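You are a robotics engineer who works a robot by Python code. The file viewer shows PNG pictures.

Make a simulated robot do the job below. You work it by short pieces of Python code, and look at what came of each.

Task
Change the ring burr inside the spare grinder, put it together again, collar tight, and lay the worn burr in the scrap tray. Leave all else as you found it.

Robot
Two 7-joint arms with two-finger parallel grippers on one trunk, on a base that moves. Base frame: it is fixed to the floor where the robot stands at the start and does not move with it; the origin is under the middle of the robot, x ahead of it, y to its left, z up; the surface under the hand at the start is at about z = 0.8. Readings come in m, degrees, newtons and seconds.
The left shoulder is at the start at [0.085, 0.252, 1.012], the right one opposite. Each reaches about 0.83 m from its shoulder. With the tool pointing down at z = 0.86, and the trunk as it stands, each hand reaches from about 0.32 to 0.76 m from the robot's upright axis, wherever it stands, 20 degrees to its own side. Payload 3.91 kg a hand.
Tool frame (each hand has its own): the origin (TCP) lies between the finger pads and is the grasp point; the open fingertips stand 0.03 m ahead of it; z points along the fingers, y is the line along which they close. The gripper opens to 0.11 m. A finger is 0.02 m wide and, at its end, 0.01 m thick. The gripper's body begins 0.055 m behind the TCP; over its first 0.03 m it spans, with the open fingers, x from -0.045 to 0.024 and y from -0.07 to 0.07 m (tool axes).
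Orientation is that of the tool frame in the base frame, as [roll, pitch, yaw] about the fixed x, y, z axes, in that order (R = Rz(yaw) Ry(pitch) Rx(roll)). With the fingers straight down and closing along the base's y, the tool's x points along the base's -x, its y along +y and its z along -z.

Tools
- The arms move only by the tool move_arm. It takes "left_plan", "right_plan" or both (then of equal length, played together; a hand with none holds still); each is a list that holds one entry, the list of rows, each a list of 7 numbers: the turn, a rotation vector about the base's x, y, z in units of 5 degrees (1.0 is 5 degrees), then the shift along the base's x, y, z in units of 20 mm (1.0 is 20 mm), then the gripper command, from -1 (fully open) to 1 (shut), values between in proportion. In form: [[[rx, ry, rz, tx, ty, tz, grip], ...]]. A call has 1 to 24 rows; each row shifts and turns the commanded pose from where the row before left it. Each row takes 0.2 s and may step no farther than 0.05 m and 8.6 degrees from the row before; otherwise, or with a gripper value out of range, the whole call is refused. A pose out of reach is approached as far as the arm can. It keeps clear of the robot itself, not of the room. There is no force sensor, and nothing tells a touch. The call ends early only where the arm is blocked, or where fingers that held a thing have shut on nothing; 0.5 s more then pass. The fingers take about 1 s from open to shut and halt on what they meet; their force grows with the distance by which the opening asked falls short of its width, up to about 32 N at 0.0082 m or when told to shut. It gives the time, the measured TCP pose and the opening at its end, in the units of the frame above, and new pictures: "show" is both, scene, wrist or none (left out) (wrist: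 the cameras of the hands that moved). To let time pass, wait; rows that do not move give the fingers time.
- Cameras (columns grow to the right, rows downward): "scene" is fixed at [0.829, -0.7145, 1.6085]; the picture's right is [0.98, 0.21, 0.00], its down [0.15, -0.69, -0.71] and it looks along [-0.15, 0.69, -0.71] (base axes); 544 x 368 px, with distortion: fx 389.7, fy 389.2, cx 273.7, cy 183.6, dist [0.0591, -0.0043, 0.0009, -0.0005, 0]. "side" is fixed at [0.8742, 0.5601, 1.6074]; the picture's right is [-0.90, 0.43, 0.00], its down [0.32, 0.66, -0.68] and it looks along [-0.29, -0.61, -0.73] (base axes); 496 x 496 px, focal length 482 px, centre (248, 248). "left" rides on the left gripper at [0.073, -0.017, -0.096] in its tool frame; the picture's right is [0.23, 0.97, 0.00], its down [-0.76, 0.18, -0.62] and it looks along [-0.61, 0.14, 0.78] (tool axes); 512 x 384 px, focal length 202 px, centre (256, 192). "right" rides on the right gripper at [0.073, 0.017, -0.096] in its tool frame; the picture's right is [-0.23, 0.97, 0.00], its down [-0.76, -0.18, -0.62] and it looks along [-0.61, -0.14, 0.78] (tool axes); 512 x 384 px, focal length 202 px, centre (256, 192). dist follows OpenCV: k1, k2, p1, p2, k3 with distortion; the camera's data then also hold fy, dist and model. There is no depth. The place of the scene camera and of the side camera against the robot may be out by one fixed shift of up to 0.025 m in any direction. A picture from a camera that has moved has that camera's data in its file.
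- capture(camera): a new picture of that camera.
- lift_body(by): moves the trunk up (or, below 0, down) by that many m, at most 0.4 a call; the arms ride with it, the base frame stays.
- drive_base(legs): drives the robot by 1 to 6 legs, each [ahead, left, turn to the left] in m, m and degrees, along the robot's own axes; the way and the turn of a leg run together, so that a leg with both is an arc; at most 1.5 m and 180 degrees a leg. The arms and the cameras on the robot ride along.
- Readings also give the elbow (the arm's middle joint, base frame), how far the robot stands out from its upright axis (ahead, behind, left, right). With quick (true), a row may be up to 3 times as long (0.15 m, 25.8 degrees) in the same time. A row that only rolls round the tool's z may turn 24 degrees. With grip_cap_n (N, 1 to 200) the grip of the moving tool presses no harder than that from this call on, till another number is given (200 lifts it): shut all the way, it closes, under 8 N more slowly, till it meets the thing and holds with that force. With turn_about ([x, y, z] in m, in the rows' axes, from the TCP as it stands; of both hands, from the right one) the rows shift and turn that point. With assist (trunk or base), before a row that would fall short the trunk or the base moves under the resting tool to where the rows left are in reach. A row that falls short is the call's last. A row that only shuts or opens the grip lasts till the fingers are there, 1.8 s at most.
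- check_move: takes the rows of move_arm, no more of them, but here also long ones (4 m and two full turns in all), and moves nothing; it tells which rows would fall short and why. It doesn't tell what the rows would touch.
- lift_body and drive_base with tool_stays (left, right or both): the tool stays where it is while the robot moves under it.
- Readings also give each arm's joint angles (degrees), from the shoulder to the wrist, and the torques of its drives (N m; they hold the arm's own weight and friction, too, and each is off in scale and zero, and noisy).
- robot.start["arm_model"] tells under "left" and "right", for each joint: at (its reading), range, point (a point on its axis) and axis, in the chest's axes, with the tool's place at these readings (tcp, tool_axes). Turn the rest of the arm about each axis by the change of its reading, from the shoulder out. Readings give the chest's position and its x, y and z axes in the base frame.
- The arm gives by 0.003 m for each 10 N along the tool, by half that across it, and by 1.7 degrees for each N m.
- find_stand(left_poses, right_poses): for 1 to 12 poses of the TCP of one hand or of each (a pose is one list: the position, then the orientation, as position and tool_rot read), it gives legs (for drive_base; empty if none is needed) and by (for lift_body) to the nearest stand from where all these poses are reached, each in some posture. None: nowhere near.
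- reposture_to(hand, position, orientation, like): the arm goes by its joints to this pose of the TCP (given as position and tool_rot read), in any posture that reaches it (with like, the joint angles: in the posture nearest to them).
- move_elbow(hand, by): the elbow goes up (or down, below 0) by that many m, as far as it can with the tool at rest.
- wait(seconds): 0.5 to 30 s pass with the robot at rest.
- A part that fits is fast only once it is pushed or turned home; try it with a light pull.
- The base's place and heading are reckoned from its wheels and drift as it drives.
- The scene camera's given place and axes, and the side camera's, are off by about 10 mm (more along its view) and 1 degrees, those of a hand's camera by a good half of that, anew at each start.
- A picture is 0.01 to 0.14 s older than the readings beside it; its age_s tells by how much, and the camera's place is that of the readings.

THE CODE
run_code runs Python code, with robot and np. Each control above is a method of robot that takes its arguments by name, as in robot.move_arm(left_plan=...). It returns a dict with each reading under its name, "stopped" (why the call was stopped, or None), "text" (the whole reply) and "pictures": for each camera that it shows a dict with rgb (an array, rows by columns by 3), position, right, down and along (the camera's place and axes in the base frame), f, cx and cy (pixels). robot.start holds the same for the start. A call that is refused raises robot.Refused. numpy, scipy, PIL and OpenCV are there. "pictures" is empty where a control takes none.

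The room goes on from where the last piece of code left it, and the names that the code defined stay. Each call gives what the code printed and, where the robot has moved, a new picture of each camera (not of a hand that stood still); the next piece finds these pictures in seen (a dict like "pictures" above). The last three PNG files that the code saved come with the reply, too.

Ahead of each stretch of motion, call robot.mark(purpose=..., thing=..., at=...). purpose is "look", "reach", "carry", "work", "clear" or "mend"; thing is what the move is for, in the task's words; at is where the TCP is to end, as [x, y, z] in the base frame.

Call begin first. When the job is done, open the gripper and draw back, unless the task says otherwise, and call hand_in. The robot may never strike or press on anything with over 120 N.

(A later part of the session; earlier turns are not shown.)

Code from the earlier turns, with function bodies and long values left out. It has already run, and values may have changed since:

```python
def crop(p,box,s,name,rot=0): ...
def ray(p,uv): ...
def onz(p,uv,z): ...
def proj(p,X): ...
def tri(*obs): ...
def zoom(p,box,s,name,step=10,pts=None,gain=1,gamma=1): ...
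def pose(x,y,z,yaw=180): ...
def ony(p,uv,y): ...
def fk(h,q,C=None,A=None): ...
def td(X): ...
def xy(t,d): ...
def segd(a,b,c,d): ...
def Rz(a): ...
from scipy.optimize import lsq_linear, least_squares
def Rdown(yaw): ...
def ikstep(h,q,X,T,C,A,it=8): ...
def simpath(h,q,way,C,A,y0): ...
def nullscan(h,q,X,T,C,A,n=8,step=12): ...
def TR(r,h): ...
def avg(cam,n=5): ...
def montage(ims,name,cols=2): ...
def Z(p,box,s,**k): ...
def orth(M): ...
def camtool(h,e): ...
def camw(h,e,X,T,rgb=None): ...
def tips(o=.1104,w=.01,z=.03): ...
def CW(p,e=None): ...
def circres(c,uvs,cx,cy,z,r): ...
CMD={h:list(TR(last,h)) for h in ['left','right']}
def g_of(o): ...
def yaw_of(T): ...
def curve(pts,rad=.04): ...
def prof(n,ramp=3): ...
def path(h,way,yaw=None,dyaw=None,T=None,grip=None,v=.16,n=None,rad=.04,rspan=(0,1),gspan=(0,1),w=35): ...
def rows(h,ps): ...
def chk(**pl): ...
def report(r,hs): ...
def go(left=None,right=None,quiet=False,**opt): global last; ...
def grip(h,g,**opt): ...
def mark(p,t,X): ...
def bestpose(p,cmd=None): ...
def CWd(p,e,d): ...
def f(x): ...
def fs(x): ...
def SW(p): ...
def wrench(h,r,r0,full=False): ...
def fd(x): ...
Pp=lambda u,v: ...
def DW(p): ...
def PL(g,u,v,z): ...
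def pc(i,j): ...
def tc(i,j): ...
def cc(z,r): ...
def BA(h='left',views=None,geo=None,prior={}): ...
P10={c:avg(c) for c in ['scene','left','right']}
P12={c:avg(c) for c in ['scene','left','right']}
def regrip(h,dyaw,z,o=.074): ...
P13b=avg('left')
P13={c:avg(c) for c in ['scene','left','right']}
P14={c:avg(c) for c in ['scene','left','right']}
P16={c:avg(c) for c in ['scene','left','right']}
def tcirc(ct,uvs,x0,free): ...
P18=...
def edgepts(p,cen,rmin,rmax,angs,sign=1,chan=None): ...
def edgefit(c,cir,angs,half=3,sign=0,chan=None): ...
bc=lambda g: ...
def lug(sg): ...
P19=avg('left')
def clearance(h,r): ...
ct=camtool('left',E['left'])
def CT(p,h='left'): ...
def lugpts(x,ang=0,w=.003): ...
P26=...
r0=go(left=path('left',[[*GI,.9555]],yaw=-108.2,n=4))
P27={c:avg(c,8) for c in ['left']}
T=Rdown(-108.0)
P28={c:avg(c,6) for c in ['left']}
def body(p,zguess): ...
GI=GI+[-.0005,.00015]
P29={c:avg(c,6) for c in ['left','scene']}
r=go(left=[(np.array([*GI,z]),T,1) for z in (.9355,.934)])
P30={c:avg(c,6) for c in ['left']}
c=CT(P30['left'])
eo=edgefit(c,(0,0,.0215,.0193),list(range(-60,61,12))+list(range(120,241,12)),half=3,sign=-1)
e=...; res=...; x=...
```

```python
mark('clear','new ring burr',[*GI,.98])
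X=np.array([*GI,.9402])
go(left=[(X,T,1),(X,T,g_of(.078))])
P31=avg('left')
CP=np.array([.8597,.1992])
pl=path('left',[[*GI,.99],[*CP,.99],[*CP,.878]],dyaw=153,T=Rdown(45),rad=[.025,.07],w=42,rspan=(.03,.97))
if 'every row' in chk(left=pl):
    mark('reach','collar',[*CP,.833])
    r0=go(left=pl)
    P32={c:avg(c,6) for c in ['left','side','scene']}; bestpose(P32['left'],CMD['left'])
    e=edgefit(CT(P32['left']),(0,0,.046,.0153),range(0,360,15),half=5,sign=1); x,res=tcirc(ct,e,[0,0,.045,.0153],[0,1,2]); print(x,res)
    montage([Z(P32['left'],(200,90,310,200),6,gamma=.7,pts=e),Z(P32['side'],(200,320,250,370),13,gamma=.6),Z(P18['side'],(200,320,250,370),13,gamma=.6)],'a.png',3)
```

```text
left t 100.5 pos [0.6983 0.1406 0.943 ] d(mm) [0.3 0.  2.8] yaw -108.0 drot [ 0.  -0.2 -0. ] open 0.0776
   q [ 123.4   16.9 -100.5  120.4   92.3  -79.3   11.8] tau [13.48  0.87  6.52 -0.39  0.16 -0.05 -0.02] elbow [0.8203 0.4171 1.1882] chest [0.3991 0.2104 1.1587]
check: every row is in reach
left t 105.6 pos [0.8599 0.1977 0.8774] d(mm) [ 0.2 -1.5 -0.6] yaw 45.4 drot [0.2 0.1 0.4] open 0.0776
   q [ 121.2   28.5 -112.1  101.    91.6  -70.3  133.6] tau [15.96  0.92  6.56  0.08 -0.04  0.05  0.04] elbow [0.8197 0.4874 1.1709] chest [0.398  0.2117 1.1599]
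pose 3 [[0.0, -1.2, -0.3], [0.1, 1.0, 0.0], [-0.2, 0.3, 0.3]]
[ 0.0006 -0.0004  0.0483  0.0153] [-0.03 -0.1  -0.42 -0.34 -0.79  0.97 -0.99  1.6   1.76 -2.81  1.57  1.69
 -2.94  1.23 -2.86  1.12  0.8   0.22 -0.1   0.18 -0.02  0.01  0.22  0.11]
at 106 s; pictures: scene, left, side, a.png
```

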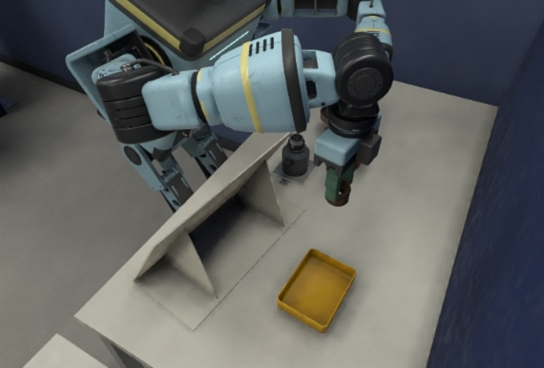

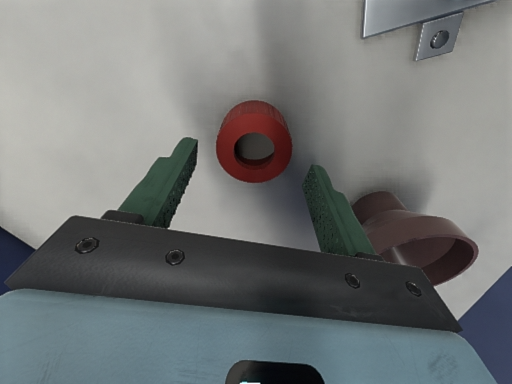

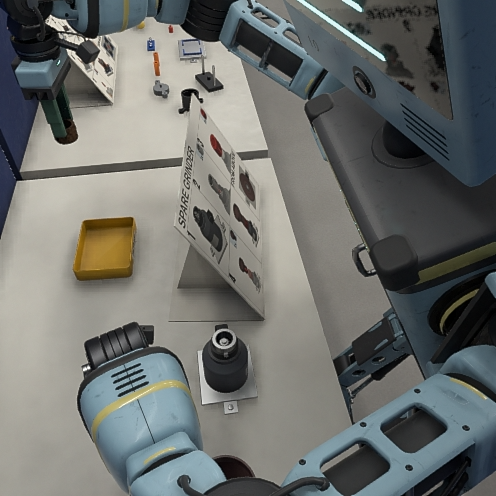

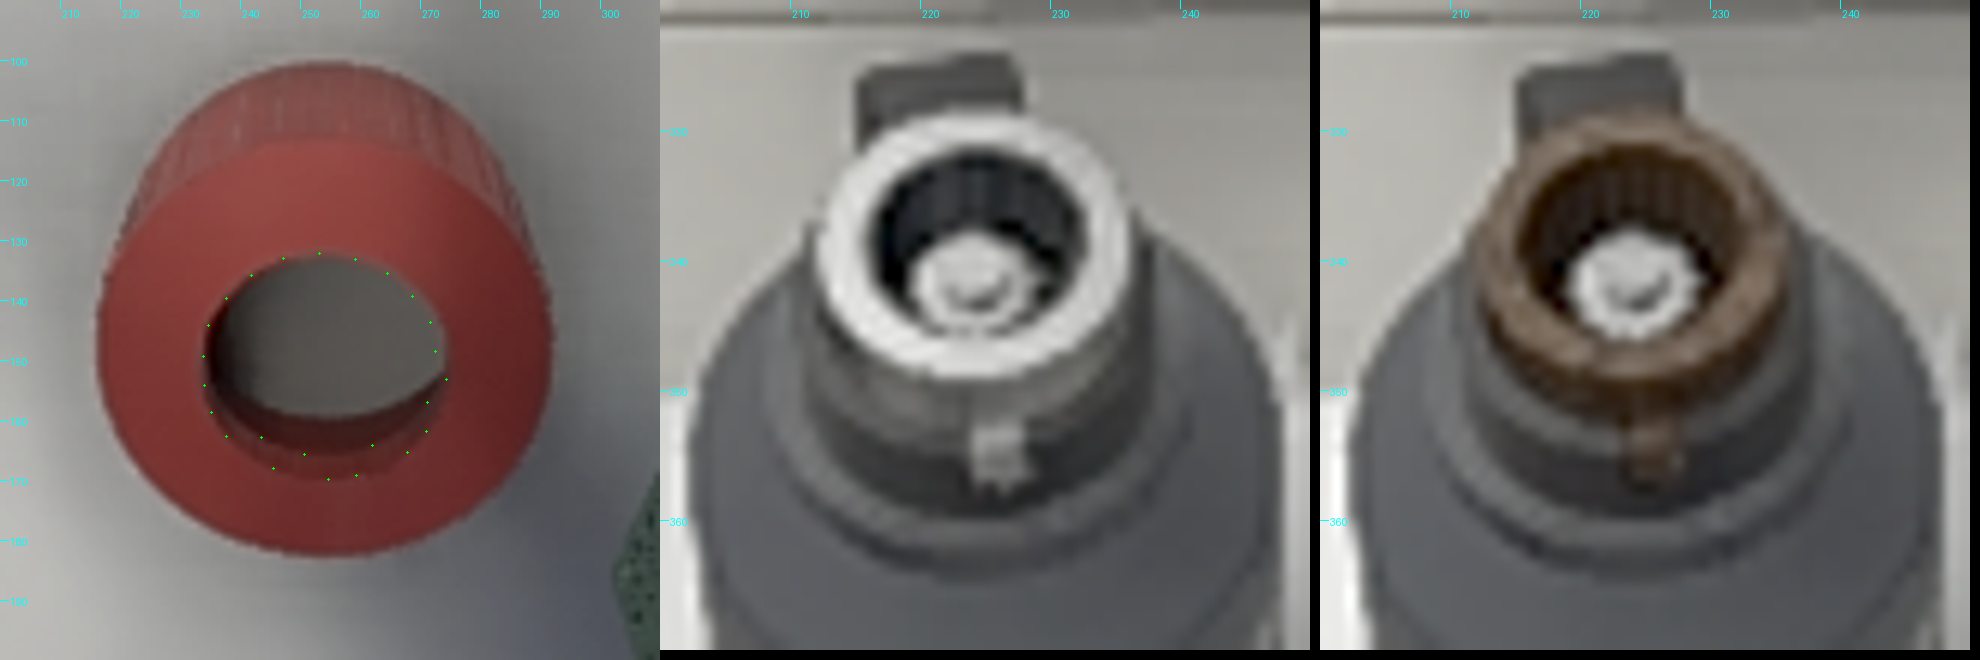

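```python
x,res=tcirc(ct,[(233.8,150),(274.4,151),(254,132),(254.6,169.8)],[0,0,.045,.0153],[0,1,2]); print(x,res)
xo,res=tcirc(ct,[(216,148),(292.3,148),(254,182.6),(254,112.3)],[0,0,x[2],.0288],[0,1,3]); print(xo,res)
W_=CMD['left'][0]+CMD['left'][1]@x[:3]; print(W_)
CP2=(W_[:2]+CP)/2
r0=go(left=path('left',[[*CP2,.834]],v=.08))
P33=avg('left'); bestpose(P33,CMD['left'])
def collarfit(p,z=0):
    c=CT(p); e=edgefit(c,(0,0,z,.0153),range(-70,71,10),half=4,sign=1,chan=[1,-.5,-.5]); e2=edgefit(c,(0,0,z,xo[3]),range(130,235,8),half=4,sign=1)
    s=least_squares(lambda y:np.r_[circres(c,e,*y,.0153),circres(c,e2,*y,xo[3])],[0,0,z],loss='soft_l1',f_scale=.3); return s.x,np.round(np.abs(s.fun).mean(),2)
print(collarfit(P33,.002),collarfit(P32['left'],.046),collarfit(P10['left']),collarfit(P12['left']),collarfit(P16['left']))
```

```text
[ 0.0027 -0.0006  0.0432  0.0153] [-0.24 -0.24  0.25  0.23]
[ 0.0031 -0.0006  0.0432  0.0283] [-0.14 -0.14  0.13  0.14]
[0.8582 0.1969 0.8348]
left t 107.1 pos [0.8597 0.1965 0.8352] d(mm) [ 0.8 -1.5  1.2] yaw 45.4 drot [0.2 0.1 0.4] open 0.0776
   q [ 117.5   26.8 -114.6   98.3   88.4  -66.6  133.7] tau [15.8   0.68  6.65  0.28  0.12  0.05  0.01] elbow [0.8236 0.4749 1.151 ] chest [0.3989 0.2105 1.1599]
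pose 3 [[-0.1, -0.8, 0.5], [1.0, 0.1, 0.1], [-0.9, 0.7, -0.7]]
(array([0.0016, 0.0013, 0.0013]), np.float64(0.14)) (array([ 0.0026, -0.0004,  0.0431]), np.float64(0.15)) (array([ 0.0004, -0.0001, -0.0007]), np.float64(0.19)) (array([ 0.0005, -0.    , -0.0008]), np.float64(0.21)) (array([-0.0012,  0.0002,  0.0025]), np.float64(0.55))
at 107 s; pictures: scene, left, side
```

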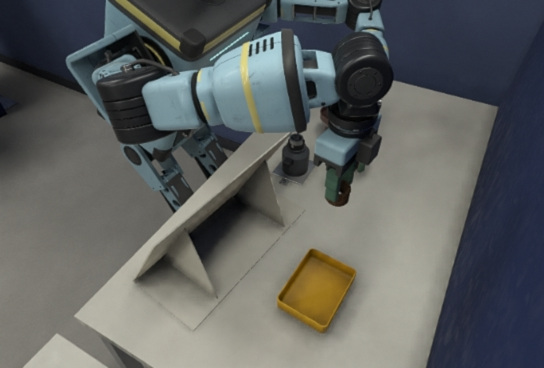

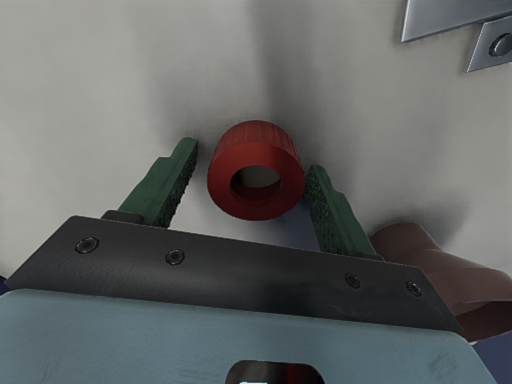

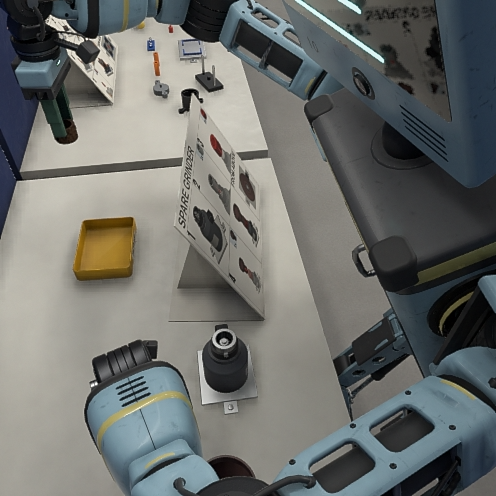

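```python
T=CMD['left'][1]; X=CMD['left'][0]+T@[.0011,.001,.0005]
r=go(left=[(X,T,g_of(.07)),(X,T,g_of(.066)),(X,T,1)]); print(wrench('left',r,r0))
P34=avg('left'); bestpose(P34,CMD['left']); print(collarfit(P34))
montage([Z(p,(190,110,320,235),6,gamma=.7) for p in (P10['left'],P34)],'a.png')
```

```text
left t 108.7 pos [0.8595 0.1955 0.8337] d(mm) [ 2.  -2.5  0.2] yaw 45.4 drot [0.2 0.1 0.4] open 0.0573
   q [ 117.4   26.8 -114.6   98.4   88.2  -66.5  133.9] tau [16.01 -0.09  7.13 -0.38  0.1   0.08  0.07] elbow [0.8223 0.4748 1.1471] chest [0.3989 0.2105 1.1599]
[-1.25  2.06 -0.1  -0.33 -0.17 -0.07]
pose 3 [[0.7, -1.7, 0.4], [0.7, 1.0, -0.7], [-1.4, 0.8, 0.2]]
(array([0.0008, 0.0002, 0.0001]), np.float64(0.17))
at 109 s; pictures: scene, left, side, a.png
```

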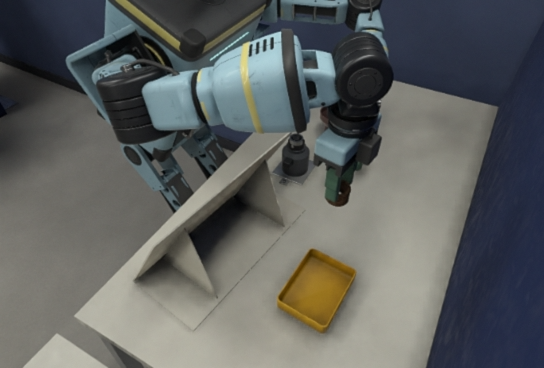

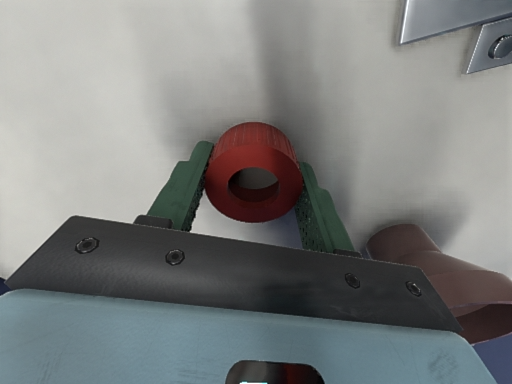

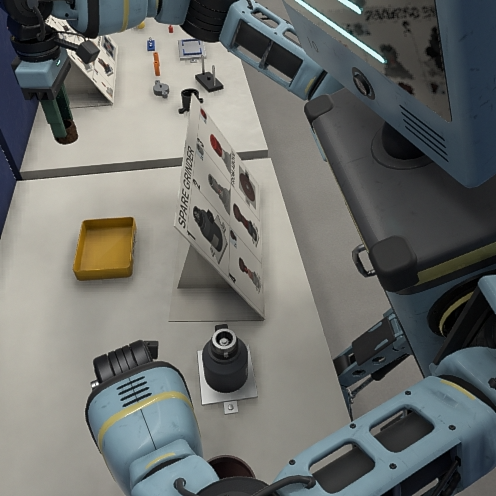

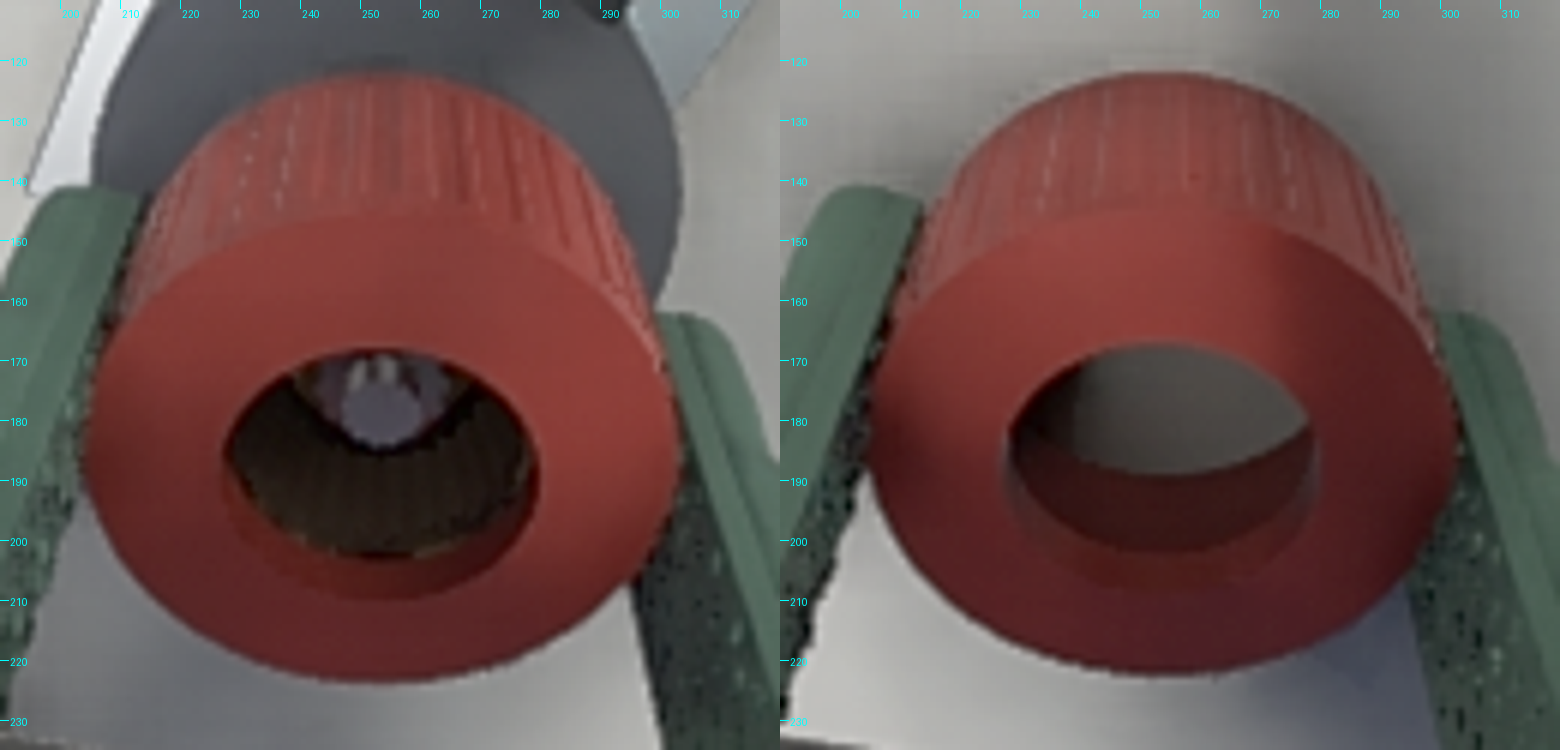

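```python
G=np.array([.6989,.1403])
Xs=CMD['left'][0]
pl=path('left',[[*Xs[:2],.995],[*G,.995],[*G,.947]],yaw=48,rad=[.07,.025],v=.13,rspan=(.2,.8))
if 'every row' in chk(left=pl):
    mark('carry','collar',[*G,.931])
    r0=go(left=pl)
    P35={c:avg(c,6) for c in ['left','scene']}; bestpose(P35['left'],CMD['left'])
    print('collar',collarfit(P35['left']),'body',body(P35['left'],.078),'ref',body(P10['left'],.055),body(P12['left'],.058),body(P14['left'],.061),body(P16['left'],.066))
    montage([Z(p['left'],(190,70,320,235),6,gamma=.6) for p in (P14,P35)],'a.png')
```

```text
check: every row is in reach
left t 112.6 pos [0.6998 0.1385 0.9474] d(mm) [ 0.9 -1.8  0.4] yaw 48.1 drot [0.1 0.2 0.1] open 0.0573
   q [ 131.4   15.3 -107.1  119.7   97.6  -71.4  166. ] tau [13.84  0.72  6.68 -1.25  0.14 -0.04  0.07] elbow [0.8127 0.4091 1.2297] chest [0.3988 0.2109 1.1586]
pose 3 [[0.3, -1.1, 0.1], [0.3, 0.4, 0.2], [-0.6, 0.7, -0.3]]
collar (array([0.0005, 0.    , 0.0003]), np.float64(0.29)) body [0.0011 0.0014 0.074  0.039 ] ref [ 0.0004 -0.0004  0.0515  0.039 ] [0.0007 0.0002 0.0555 0.039 ] [-0.0009 -0.0001  0.0599  0.039 ] [-0.0002 -0.0002  0.0661  0.039 ]
at 113 s; pictures: scene, left, side, a.png
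```

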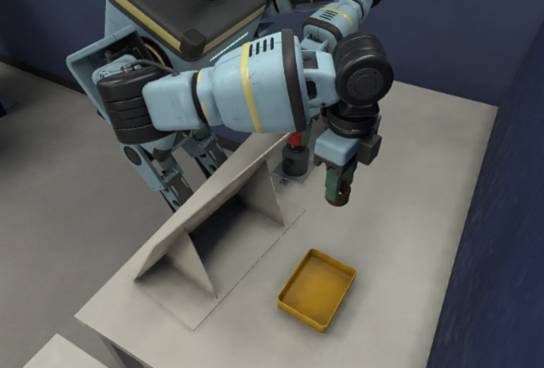

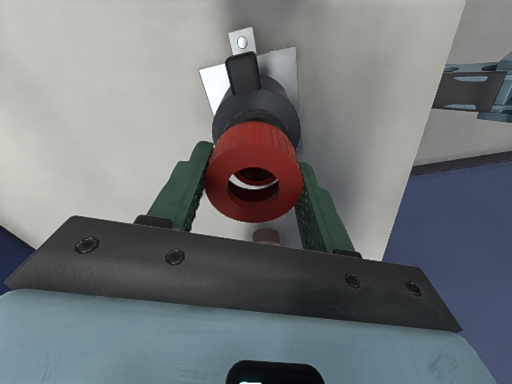

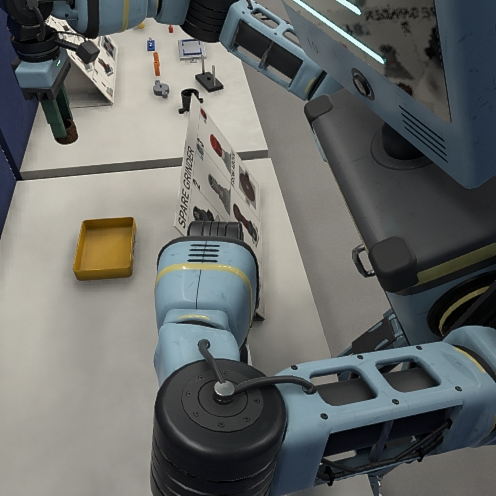

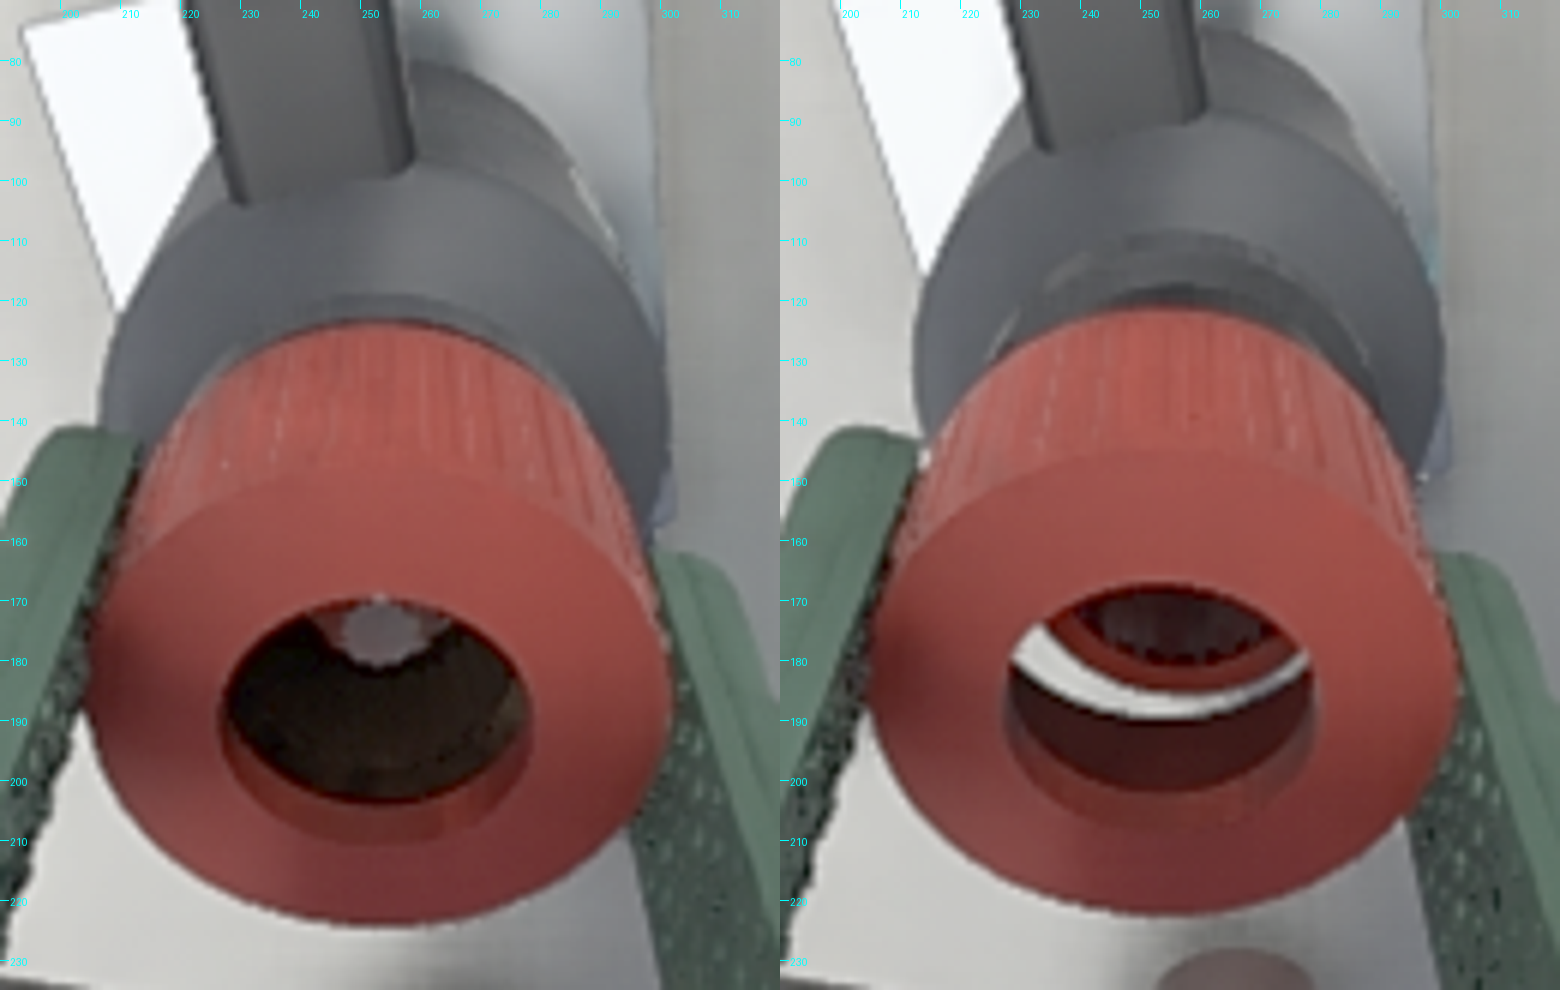

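```python
c=CT(P35['left'])
e=edgefit(c,(0,.0015,.0284,.0193),range(140,215,8),half=2.5,sign=1); print(tcirc(ct,e,[0,0,.0284,.0193],[0,1]))
e=edgefit(c,(0,0,.0312,.0283),range(-50,45,8),half=3,sign=-1,chan=[1,-.5,-.5]); print(tcirc(ct,e,[0,0,.0322,.0283],[0,1]))
T=CMD['left'][1]; GC=(CMD['left'][0]+T@[.0002,.0013,0])[:2]; print(GC)
r=go(left=[(np.array([*GC,z]),T,1) for z in (.9455,.9432,.9408,.9384,.936,.9336,.9315,.930)]); print(wrench('left',r,r0))
P36={c:avg(c,6) for c in ['left','scene']}; bestpose(P36['left'],CMD['left'])
print('collar',collarfit(P36['left']),'body',body(P36['left'],.061))
montage([Z(p['left'],(190,70,320,235),6,gamma=.6) for p in (P14,P36)],'a.png')
```

```text
(array([0.0019, 0.0022, 0.0284, 0.0193]), array([-0.01,  0.13, -0.01, -0.17, -0.24,  0.29,  0.16, -0.1 , -0.04]))
(array([ 0.0012, -0.0002,  0.0322,  0.0283]), array([ 0.09,  0.05,  0.15, -0.17, -0.05, -0.17,  0.06, -0.04, -0.09,
        0.2 ,  0.07, -0.03]))
[0.6978 0.141 ]
left t 114.4 pos [0.6998 0.14   0.9318] d(mm) [ 2.  -1.   1.8] yaw 48.1 drot [-0.   0.1  0.1] open 0.0573
   q [ 129.7   15.  -108.5  120.1   95.   -70.3  167.1] tau [13.29  1.57  4.96  0.32  0.26 -0.44  0.03] elbow [0.8134 0.4072 1.2233] chest [0.3988 0.2106 1.1594]
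[ 0.88 -5.2   2.67  0.52  0.22  0.05]
pose 3 [[0.9, -0.4, 0.8], [0.3, -0.3, 0.2], [-1.1, 0.7, -1.0]]
collar (array([0.0008, 0.0001, 0.0003]), np.float64(0.16)) body [ 0.0005 -0.      0.0598  0.039 ]
at 114 s; pictures: scene, left, side, a.png
```

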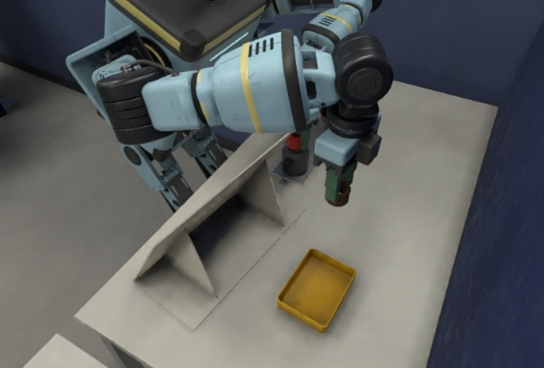

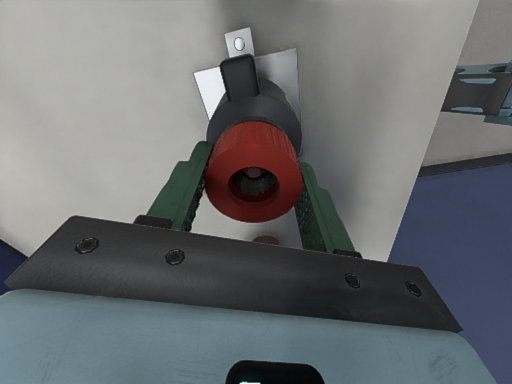

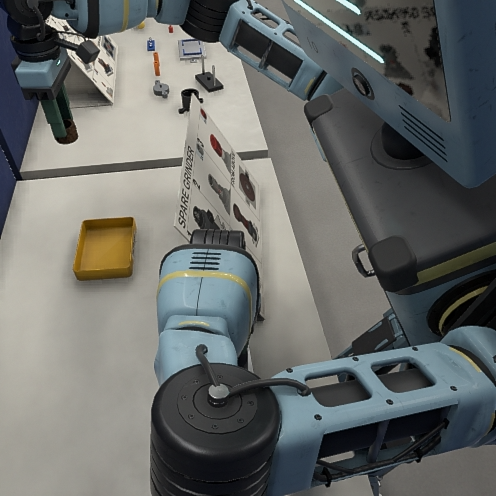

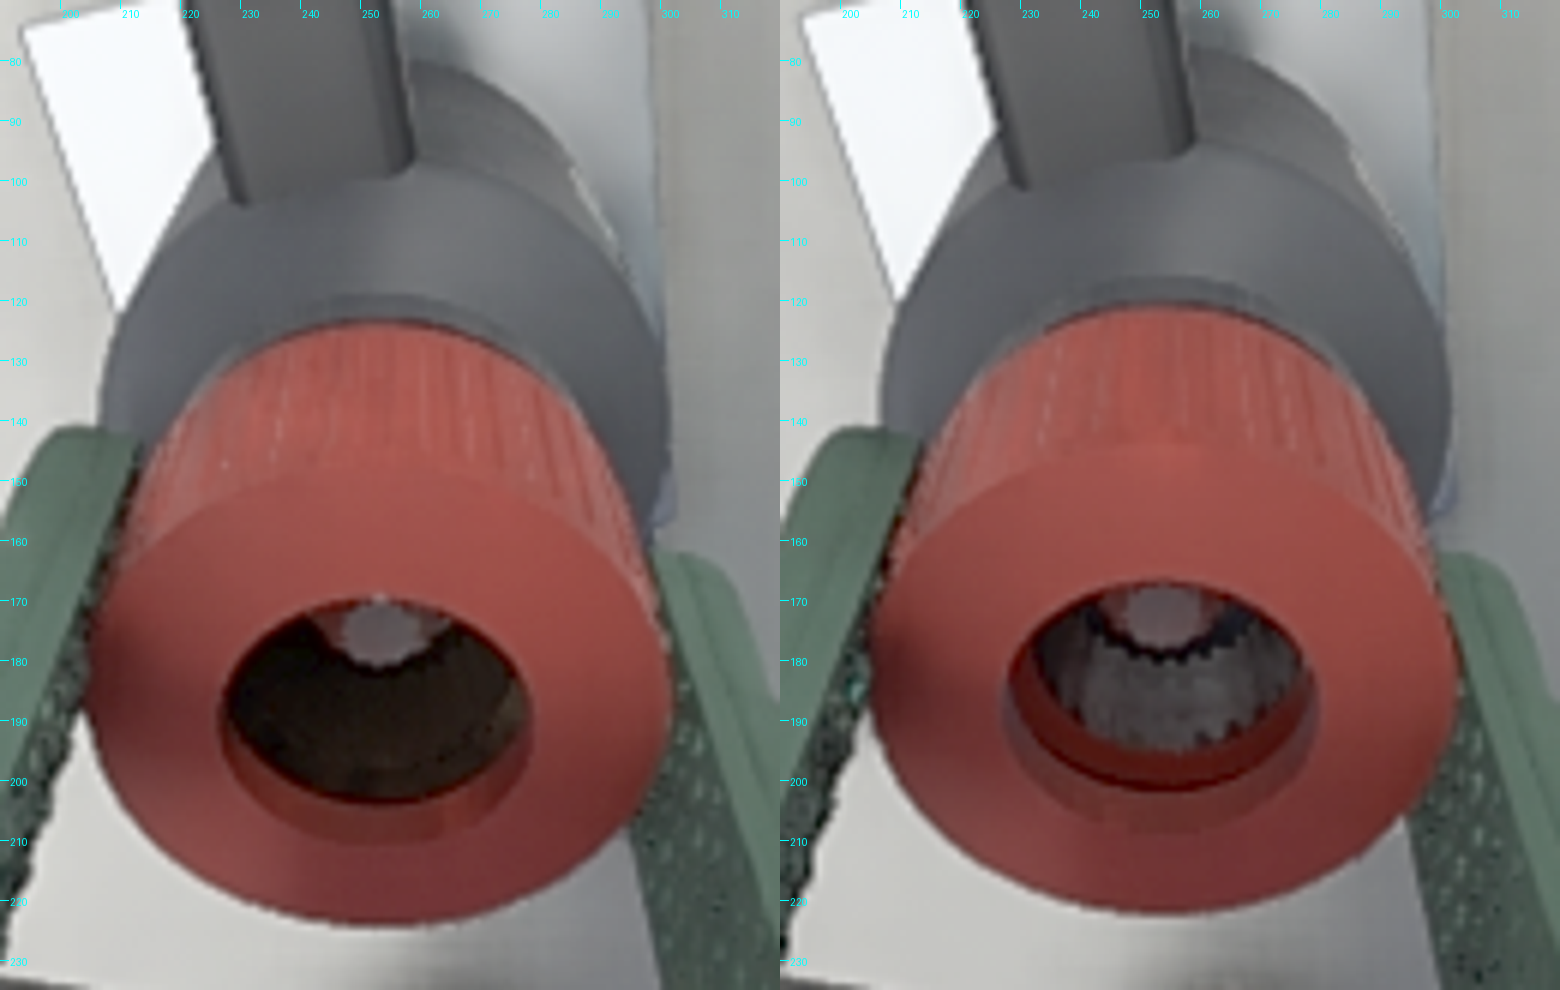

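```python
G=np.array([.6988,.1402]); rfree=r0
mark('work','collar',[*G,.925])
def screw(dyaw,z0,z1,n=24):
    X0,T0=CMD['left']; out=[]
    for i,s in enumerate(prof(n)):
        k=min(1,(i+1)/3); X=(1-k)*X0+k*np.array([*G,z0+(z1-z0)*s]); out.append((X,Rz(dyaw*s)@T0,1))
    r=go(left=out); print('   wrench',wrench('left',r,rfree)); return r
r=screw(-160,.929,.9277)
P37=avg('left'); print('collar',collarfit(P37),'body',body(P37,.059))
if abs(r['left_joint torques'][6])<.2:
    r=screw(-160,.9277,.9263)
P38=avg('left'); print('collar',collarfit(P38),'body',body(P38,.058))
montage([Z(p,(190,90,320,230),5,gamma=.6) for p in (P13['left'],P37,P13b,P38)],'a.png')
```

```text
left t 119.5 pos [0.6991 0.1401 0.9302] d(mm) [ 0.3 -0.1  2.5] yaw -111.7 drot [ 0.1 -0.3  0.3] open 0.0575
   q [ 126.    15.7 -105.5  120.    92.6  -74.3    7.9] tau [12.23  0.75  4.98 -0.5  -0.14  0.07 -0.09] elbow [0.8185 0.4119 1.2012] chest [0.3979 0.2109 1.1589]
   wrench [ 0.31 -0.96  6.21  0.36  0.2   0.17]
collar (array([0.0009, 0.0001, 0.0003]), np.float64(0.65)) body [ 0.0003 -0.0001  0.0605  0.039 ]
left t 124.5 pos [0.6993 0.1391 0.9288] d(mm) [ 0.5 -1.1  2.5] yaw 88.2 drot [-0.3  0.2  0.2] open 0.0575
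   q [ 124.    16.4 -103.8  119.9   91.7  -75.8 -152.5] tau [12.39  0.96  5.02 -0.81 -0.39 -0.29 -0.06] elbow [0.8182 0.4127 1.1927] chest [0.3978 0.2109 1.1584]
   wrench [-0.58 -1.25  5.72  0.26  0.41  0.14]
collar (array([ 0.0009, -0.    ,  0.0002]), np.float64(0.17)) body [ 0.0001 -0.0006  0.0565  0.039 ]
at 124 s; pictures: scene, left, side, a.png
```

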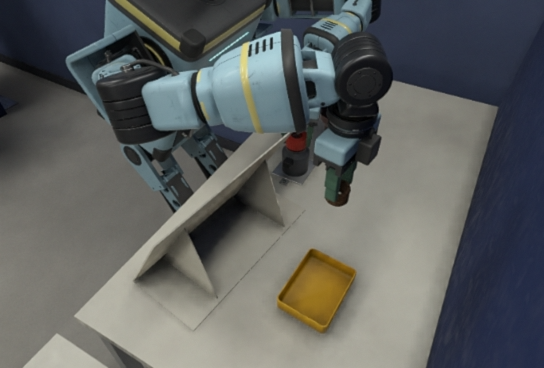

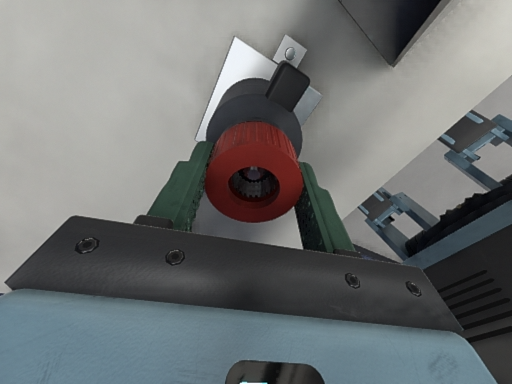

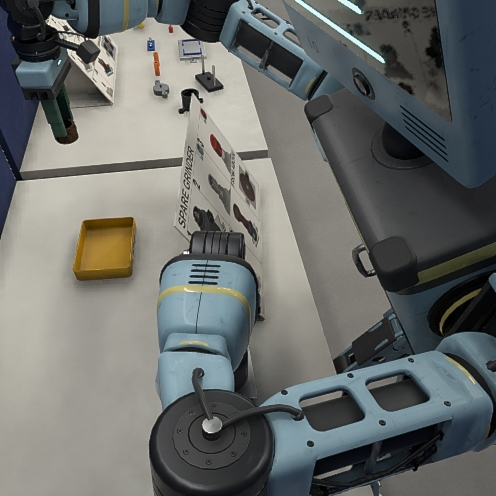

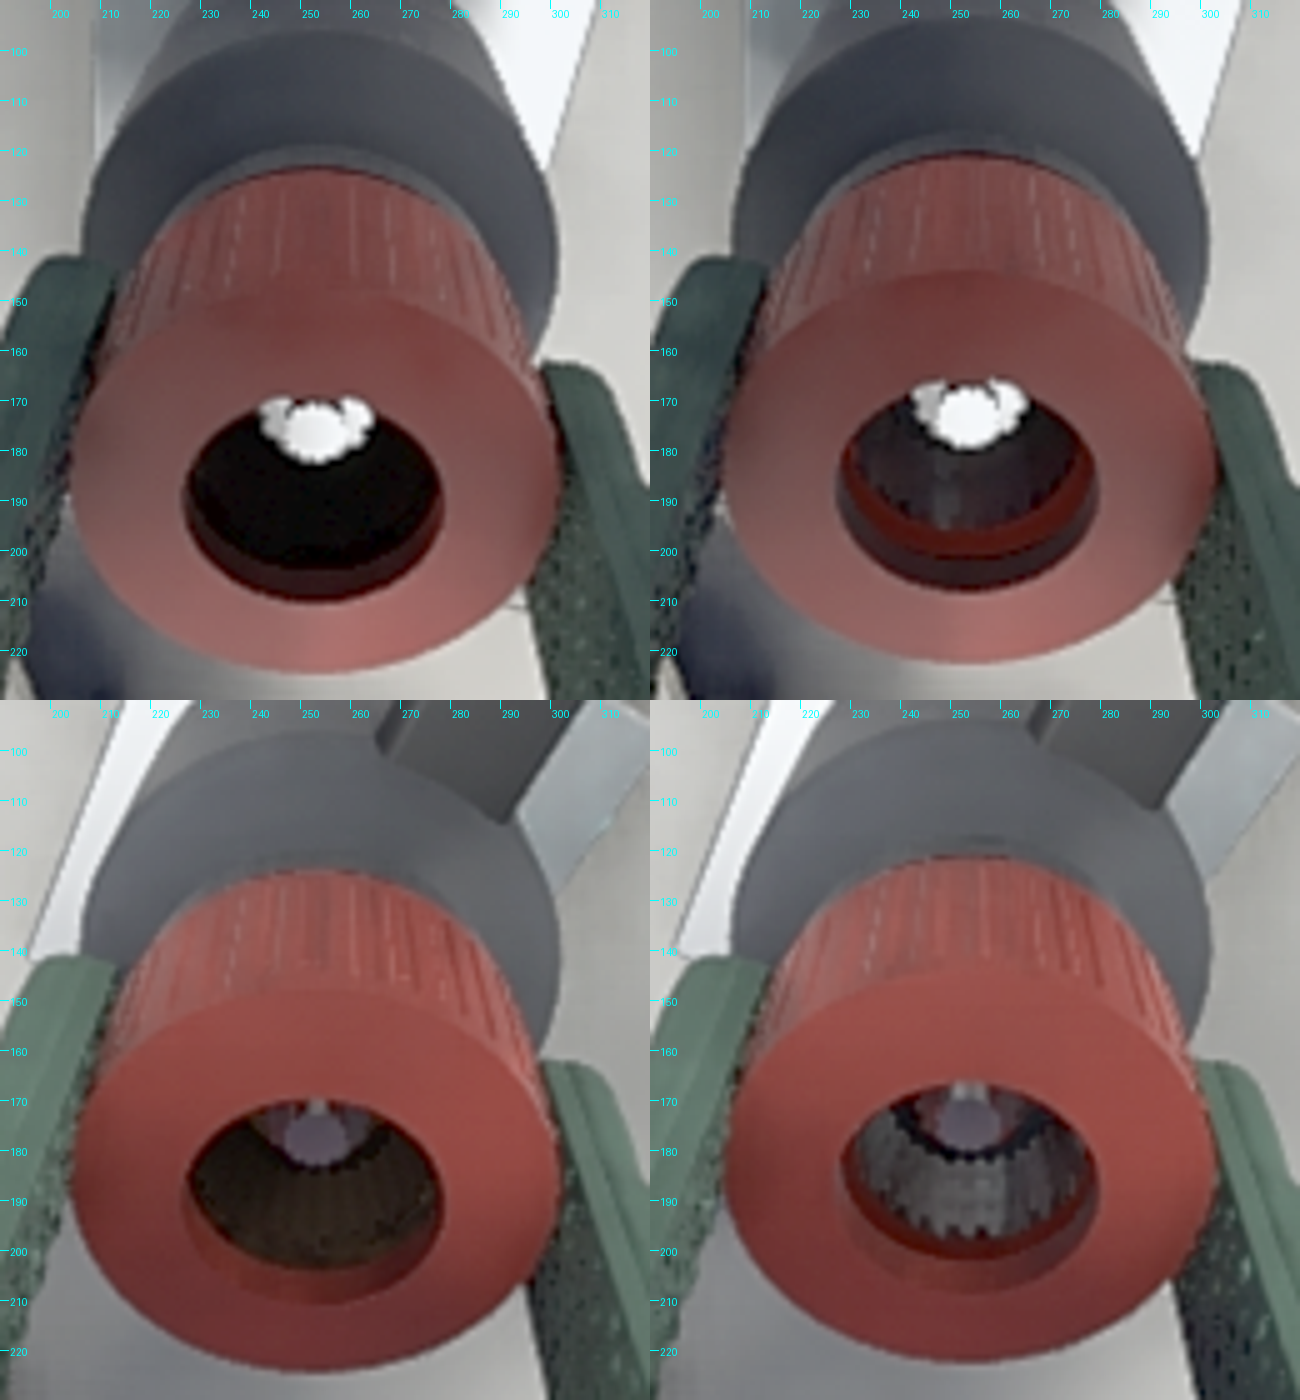

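```python
rfree=regrip('left',320,.9283)
r=grip('left',1)
P39=avg('left'); print('collar',collarfit(P39),'body',body(P39,.058))
r=screw(-160,.9272,.9259)
P40=avg('left'); print('collar',collarfit(P40),'body',body(P40,.057))
if abs(r['left_joint torques'][6])<.2:
    r=screw(-160,.9259,.9246)
P41=avg('left'); print('collar',collarfit(P41),'body',body(P41,.055))
montage([Z(p,(190,90,320,230),5,gamma=.6) for p in (P39,P40,P41,P10['left'])],'a.png')
```

```text
left t 129.2 pos [0.6996 0.1398 0.9274] d(mm) [ 0.8 -0.4 -0.9] yaw 48.2 drot [0.1 0.3 0.2] open 0.074
   q [ 129.3   14.7 -109.1  119.7   94.8  -70.   167.1] tau [14.17  1.25  6.21 -1.22  0.14 -0.07 -0.01] elbow [0.8152 0.4064 1.2216] chest [0.3979 0.2097 1.1592]
left t 130.2 pos [0.6998 0.1397 0.9274] d(mm) [ 1.  -0.5 -0.9] yaw 48.2 drot [0.2 0.2 0.2] open 0.0575
   q [ 129.3   14.7 -109.1  119.7   94.8  -70.   167.1] tau [13.59  0.96  6.14 -1.2   0.06  0.04 -0.05] elbow [0.8152 0.4064 1.2216] chest [0.398  0.2097 1.1592]
collar (array([ 0.0017,  0.    , -0.0004]), np.float64(0.15)) body [ 0.0012 -0.0002  0.0539  0.039 ]
left t 135.3 pos [0.699  0.1387 0.9272] d(mm) [ 0.2 -1.5  1.3] yaw -111.8 drot [-0.1 -0.4  0.2] open 0.0575
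   q [ 126.5   15.3 -106.5  119.9   92.4  -73.2    8. ] tau [13.1   1.57  5.2  -1.51 -0.18  0.08 -0.04] elbow [0.8183 0.4073 1.2039] chest [0.398  0.2112 1.1591]
   wrench [-1.21  0.58  4.38  0.17 -0.02  0.03]
collar (array([ 0.0021,  0.0001, -0.0008]), np.float64(0.45)) body [ 0.0014 -0.0003  0.0571  0.039 ]
left t 140.4 pos [0.6995 0.1392 0.926 ] d(mm) [ 0.7 -1.   1.4] yaw 88.1 drot [0.  0.5 0.1] open 0.0575
   q [ 123.9   16.4 -104.1  119.8   91.6  -75.6 -152.7] tau [12.23  1.09  5.41 -1.21 -0.68  0.2   0.  ] elbow [0.818  0.4128 1.1899] chest [0.3981 0.2125 1.1589]
   wrench [-0.15  1.79  6.28  0.3   0.5   0.01]
collar (array([ 0.0017, -0.    , -0.0005]), np.float64(0.17)) body [ 0.0011 -0.0006  0.0546  0.039 ]
at 140 s; pictures: scene, left, side, a.png
```

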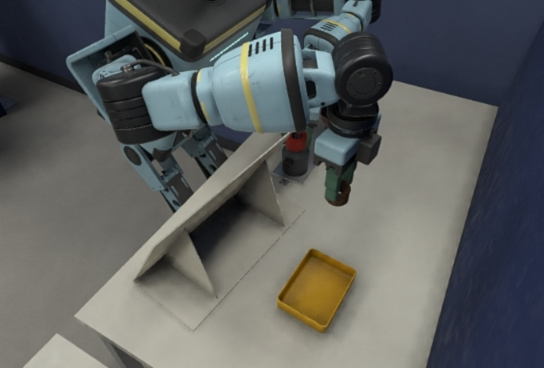

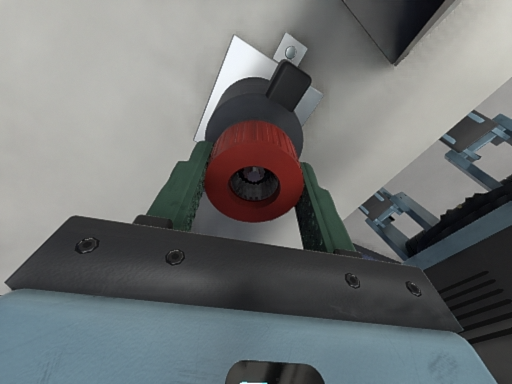

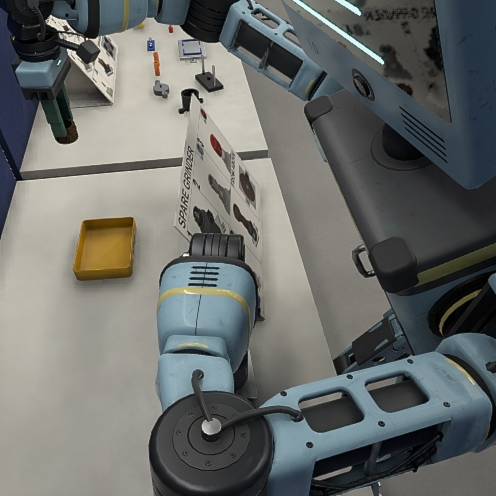

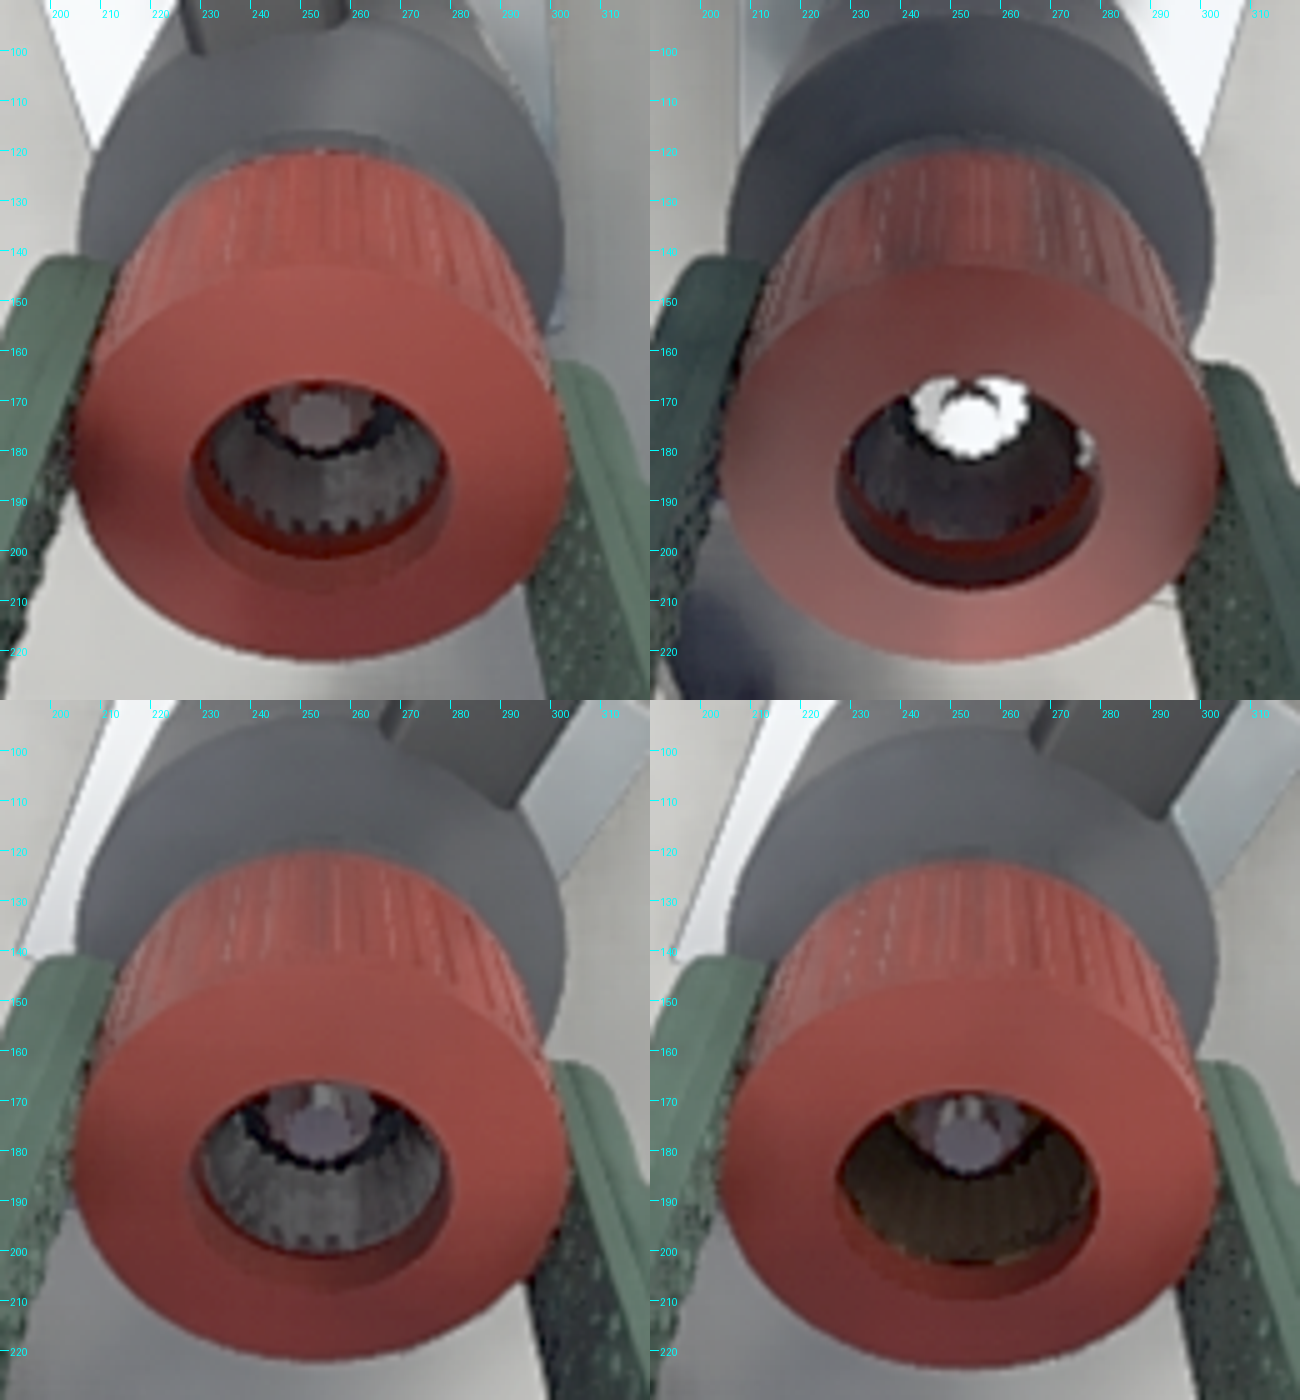

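```python
rfree=regrip('left',250,.9258)
r=grip('left',1,grip_cap_n=22)
P42=avg('left'); print('collar',collarfit(P42),'body',body(P42,.055))
z=.925; tot=0; Ps=[P42]
for d in (60,25,25,25,25,25,25):
    z1=z-.003*d/360
    r=screw(-d,z,z1,n=int(d/7)+3); z=z1; tot+=d; Ps.append(avg('left',3))
    if abs(r['left_joint torques'][6])>.25: break
print('turned',tot)
montage([Z(p,(190,90,320,230),5,gamma=.6) for p in (Ps[0],Ps[-2],Ps[-1],P10['left'])],'a.png')
```

```text
left t 144.4 pos [0.6996 0.1391 0.925 ] d(mm) [ 0.8 -1.1 -0.8] yaw -21.6 drot [ 0.2 -0.1  0.4] open 0.0736
   q [ 127.4   14.9 -107.5  119.8   93.   -72.1   98. ] tau [13.55  0.89  6.13 -0.36  0.14 -0.04 -0.08] elbow [0.8172 0.4065 1.2095] chest [0.3985 0.212  1.1587]
left t 145.8 pos [0.6996 0.1385 0.9233] d(mm) [ 0.8 -1.7 -2.5] yaw -21.5 drot [ 0.3 -0.1  0.5] open 0.0575
   q [ 127.4   15.  -107.5  119.8   93.   -72.2   98. ] tau [13.72  0.96  6.58 -0.3   0.01  0.1  -0.02] elbow [0.8172 0.4065 1.2095] chest [0.3986 0.2121 1.1587]
collar (array([ 0.0012, -0.    , -0.0015]), np.float64(0.29)) body [ 0.0009 -0.0001  0.056   0.039 ]
left t 148.3 pos [0.6993 0.1383 0.9228] d(mm) [ 0.5 -1.9 -1.7] yaw -82.0 drot [-0.1 -0.4  0. ] open 0.0575
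   q [ 125.9   15.3 -106.6  119.8   91.8  -73.2   37.9] tau [12.62  1.31  5.9  -0.4  -0.26  0.16  0.  ] elbow [0.8135 0.4087 1.2029] chest [0.3993 0.2118 1.1589]
   wrench [-0.33  0.46  2.72  0.29  0.18 -0.07]
left t 149.8 pos [0.6989 0.1396 0.9241] d(mm) [ 0.1 -0.6 -0.2] yaw -106.4 drot [-0.2 -0.4  0.6] open 0.0575
   q [ 125.8   15.5 -106.4  120.    91.7  -73.3   13.5] tau [12.6   1.2   4.67  0.78  0.31 -0.33 -0.21] elbow [0.8176 0.409  1.2022] chest [0.3985 0.2103 1.1581]
   wrench [ 0.87 -3.35  2.89  0.25  0.11  0.14]
left t 151.3 pos [0.6989 0.1397 0.9236] d(mm) [ 0.1 -0.5 -0.5] yaw -130.8 drot [ 0.  -0.1  1.2] open 0.0572
   q [ 125.5   15.6 -106.   119.8   91.9  -73.8  -11.2] tau [13.57  0.54  5.32 -0.66 -0.46 -0.37 -0.5 ] elbow [0.8204 0.4099 1.197 ] chest [0.3991 0.2108 1.1575]
   wrench [-2.02  0.51  2.47 -0.13  0.2   0.43]
turned 110
at 151 s; pictures: scene, left, side, a.png
```

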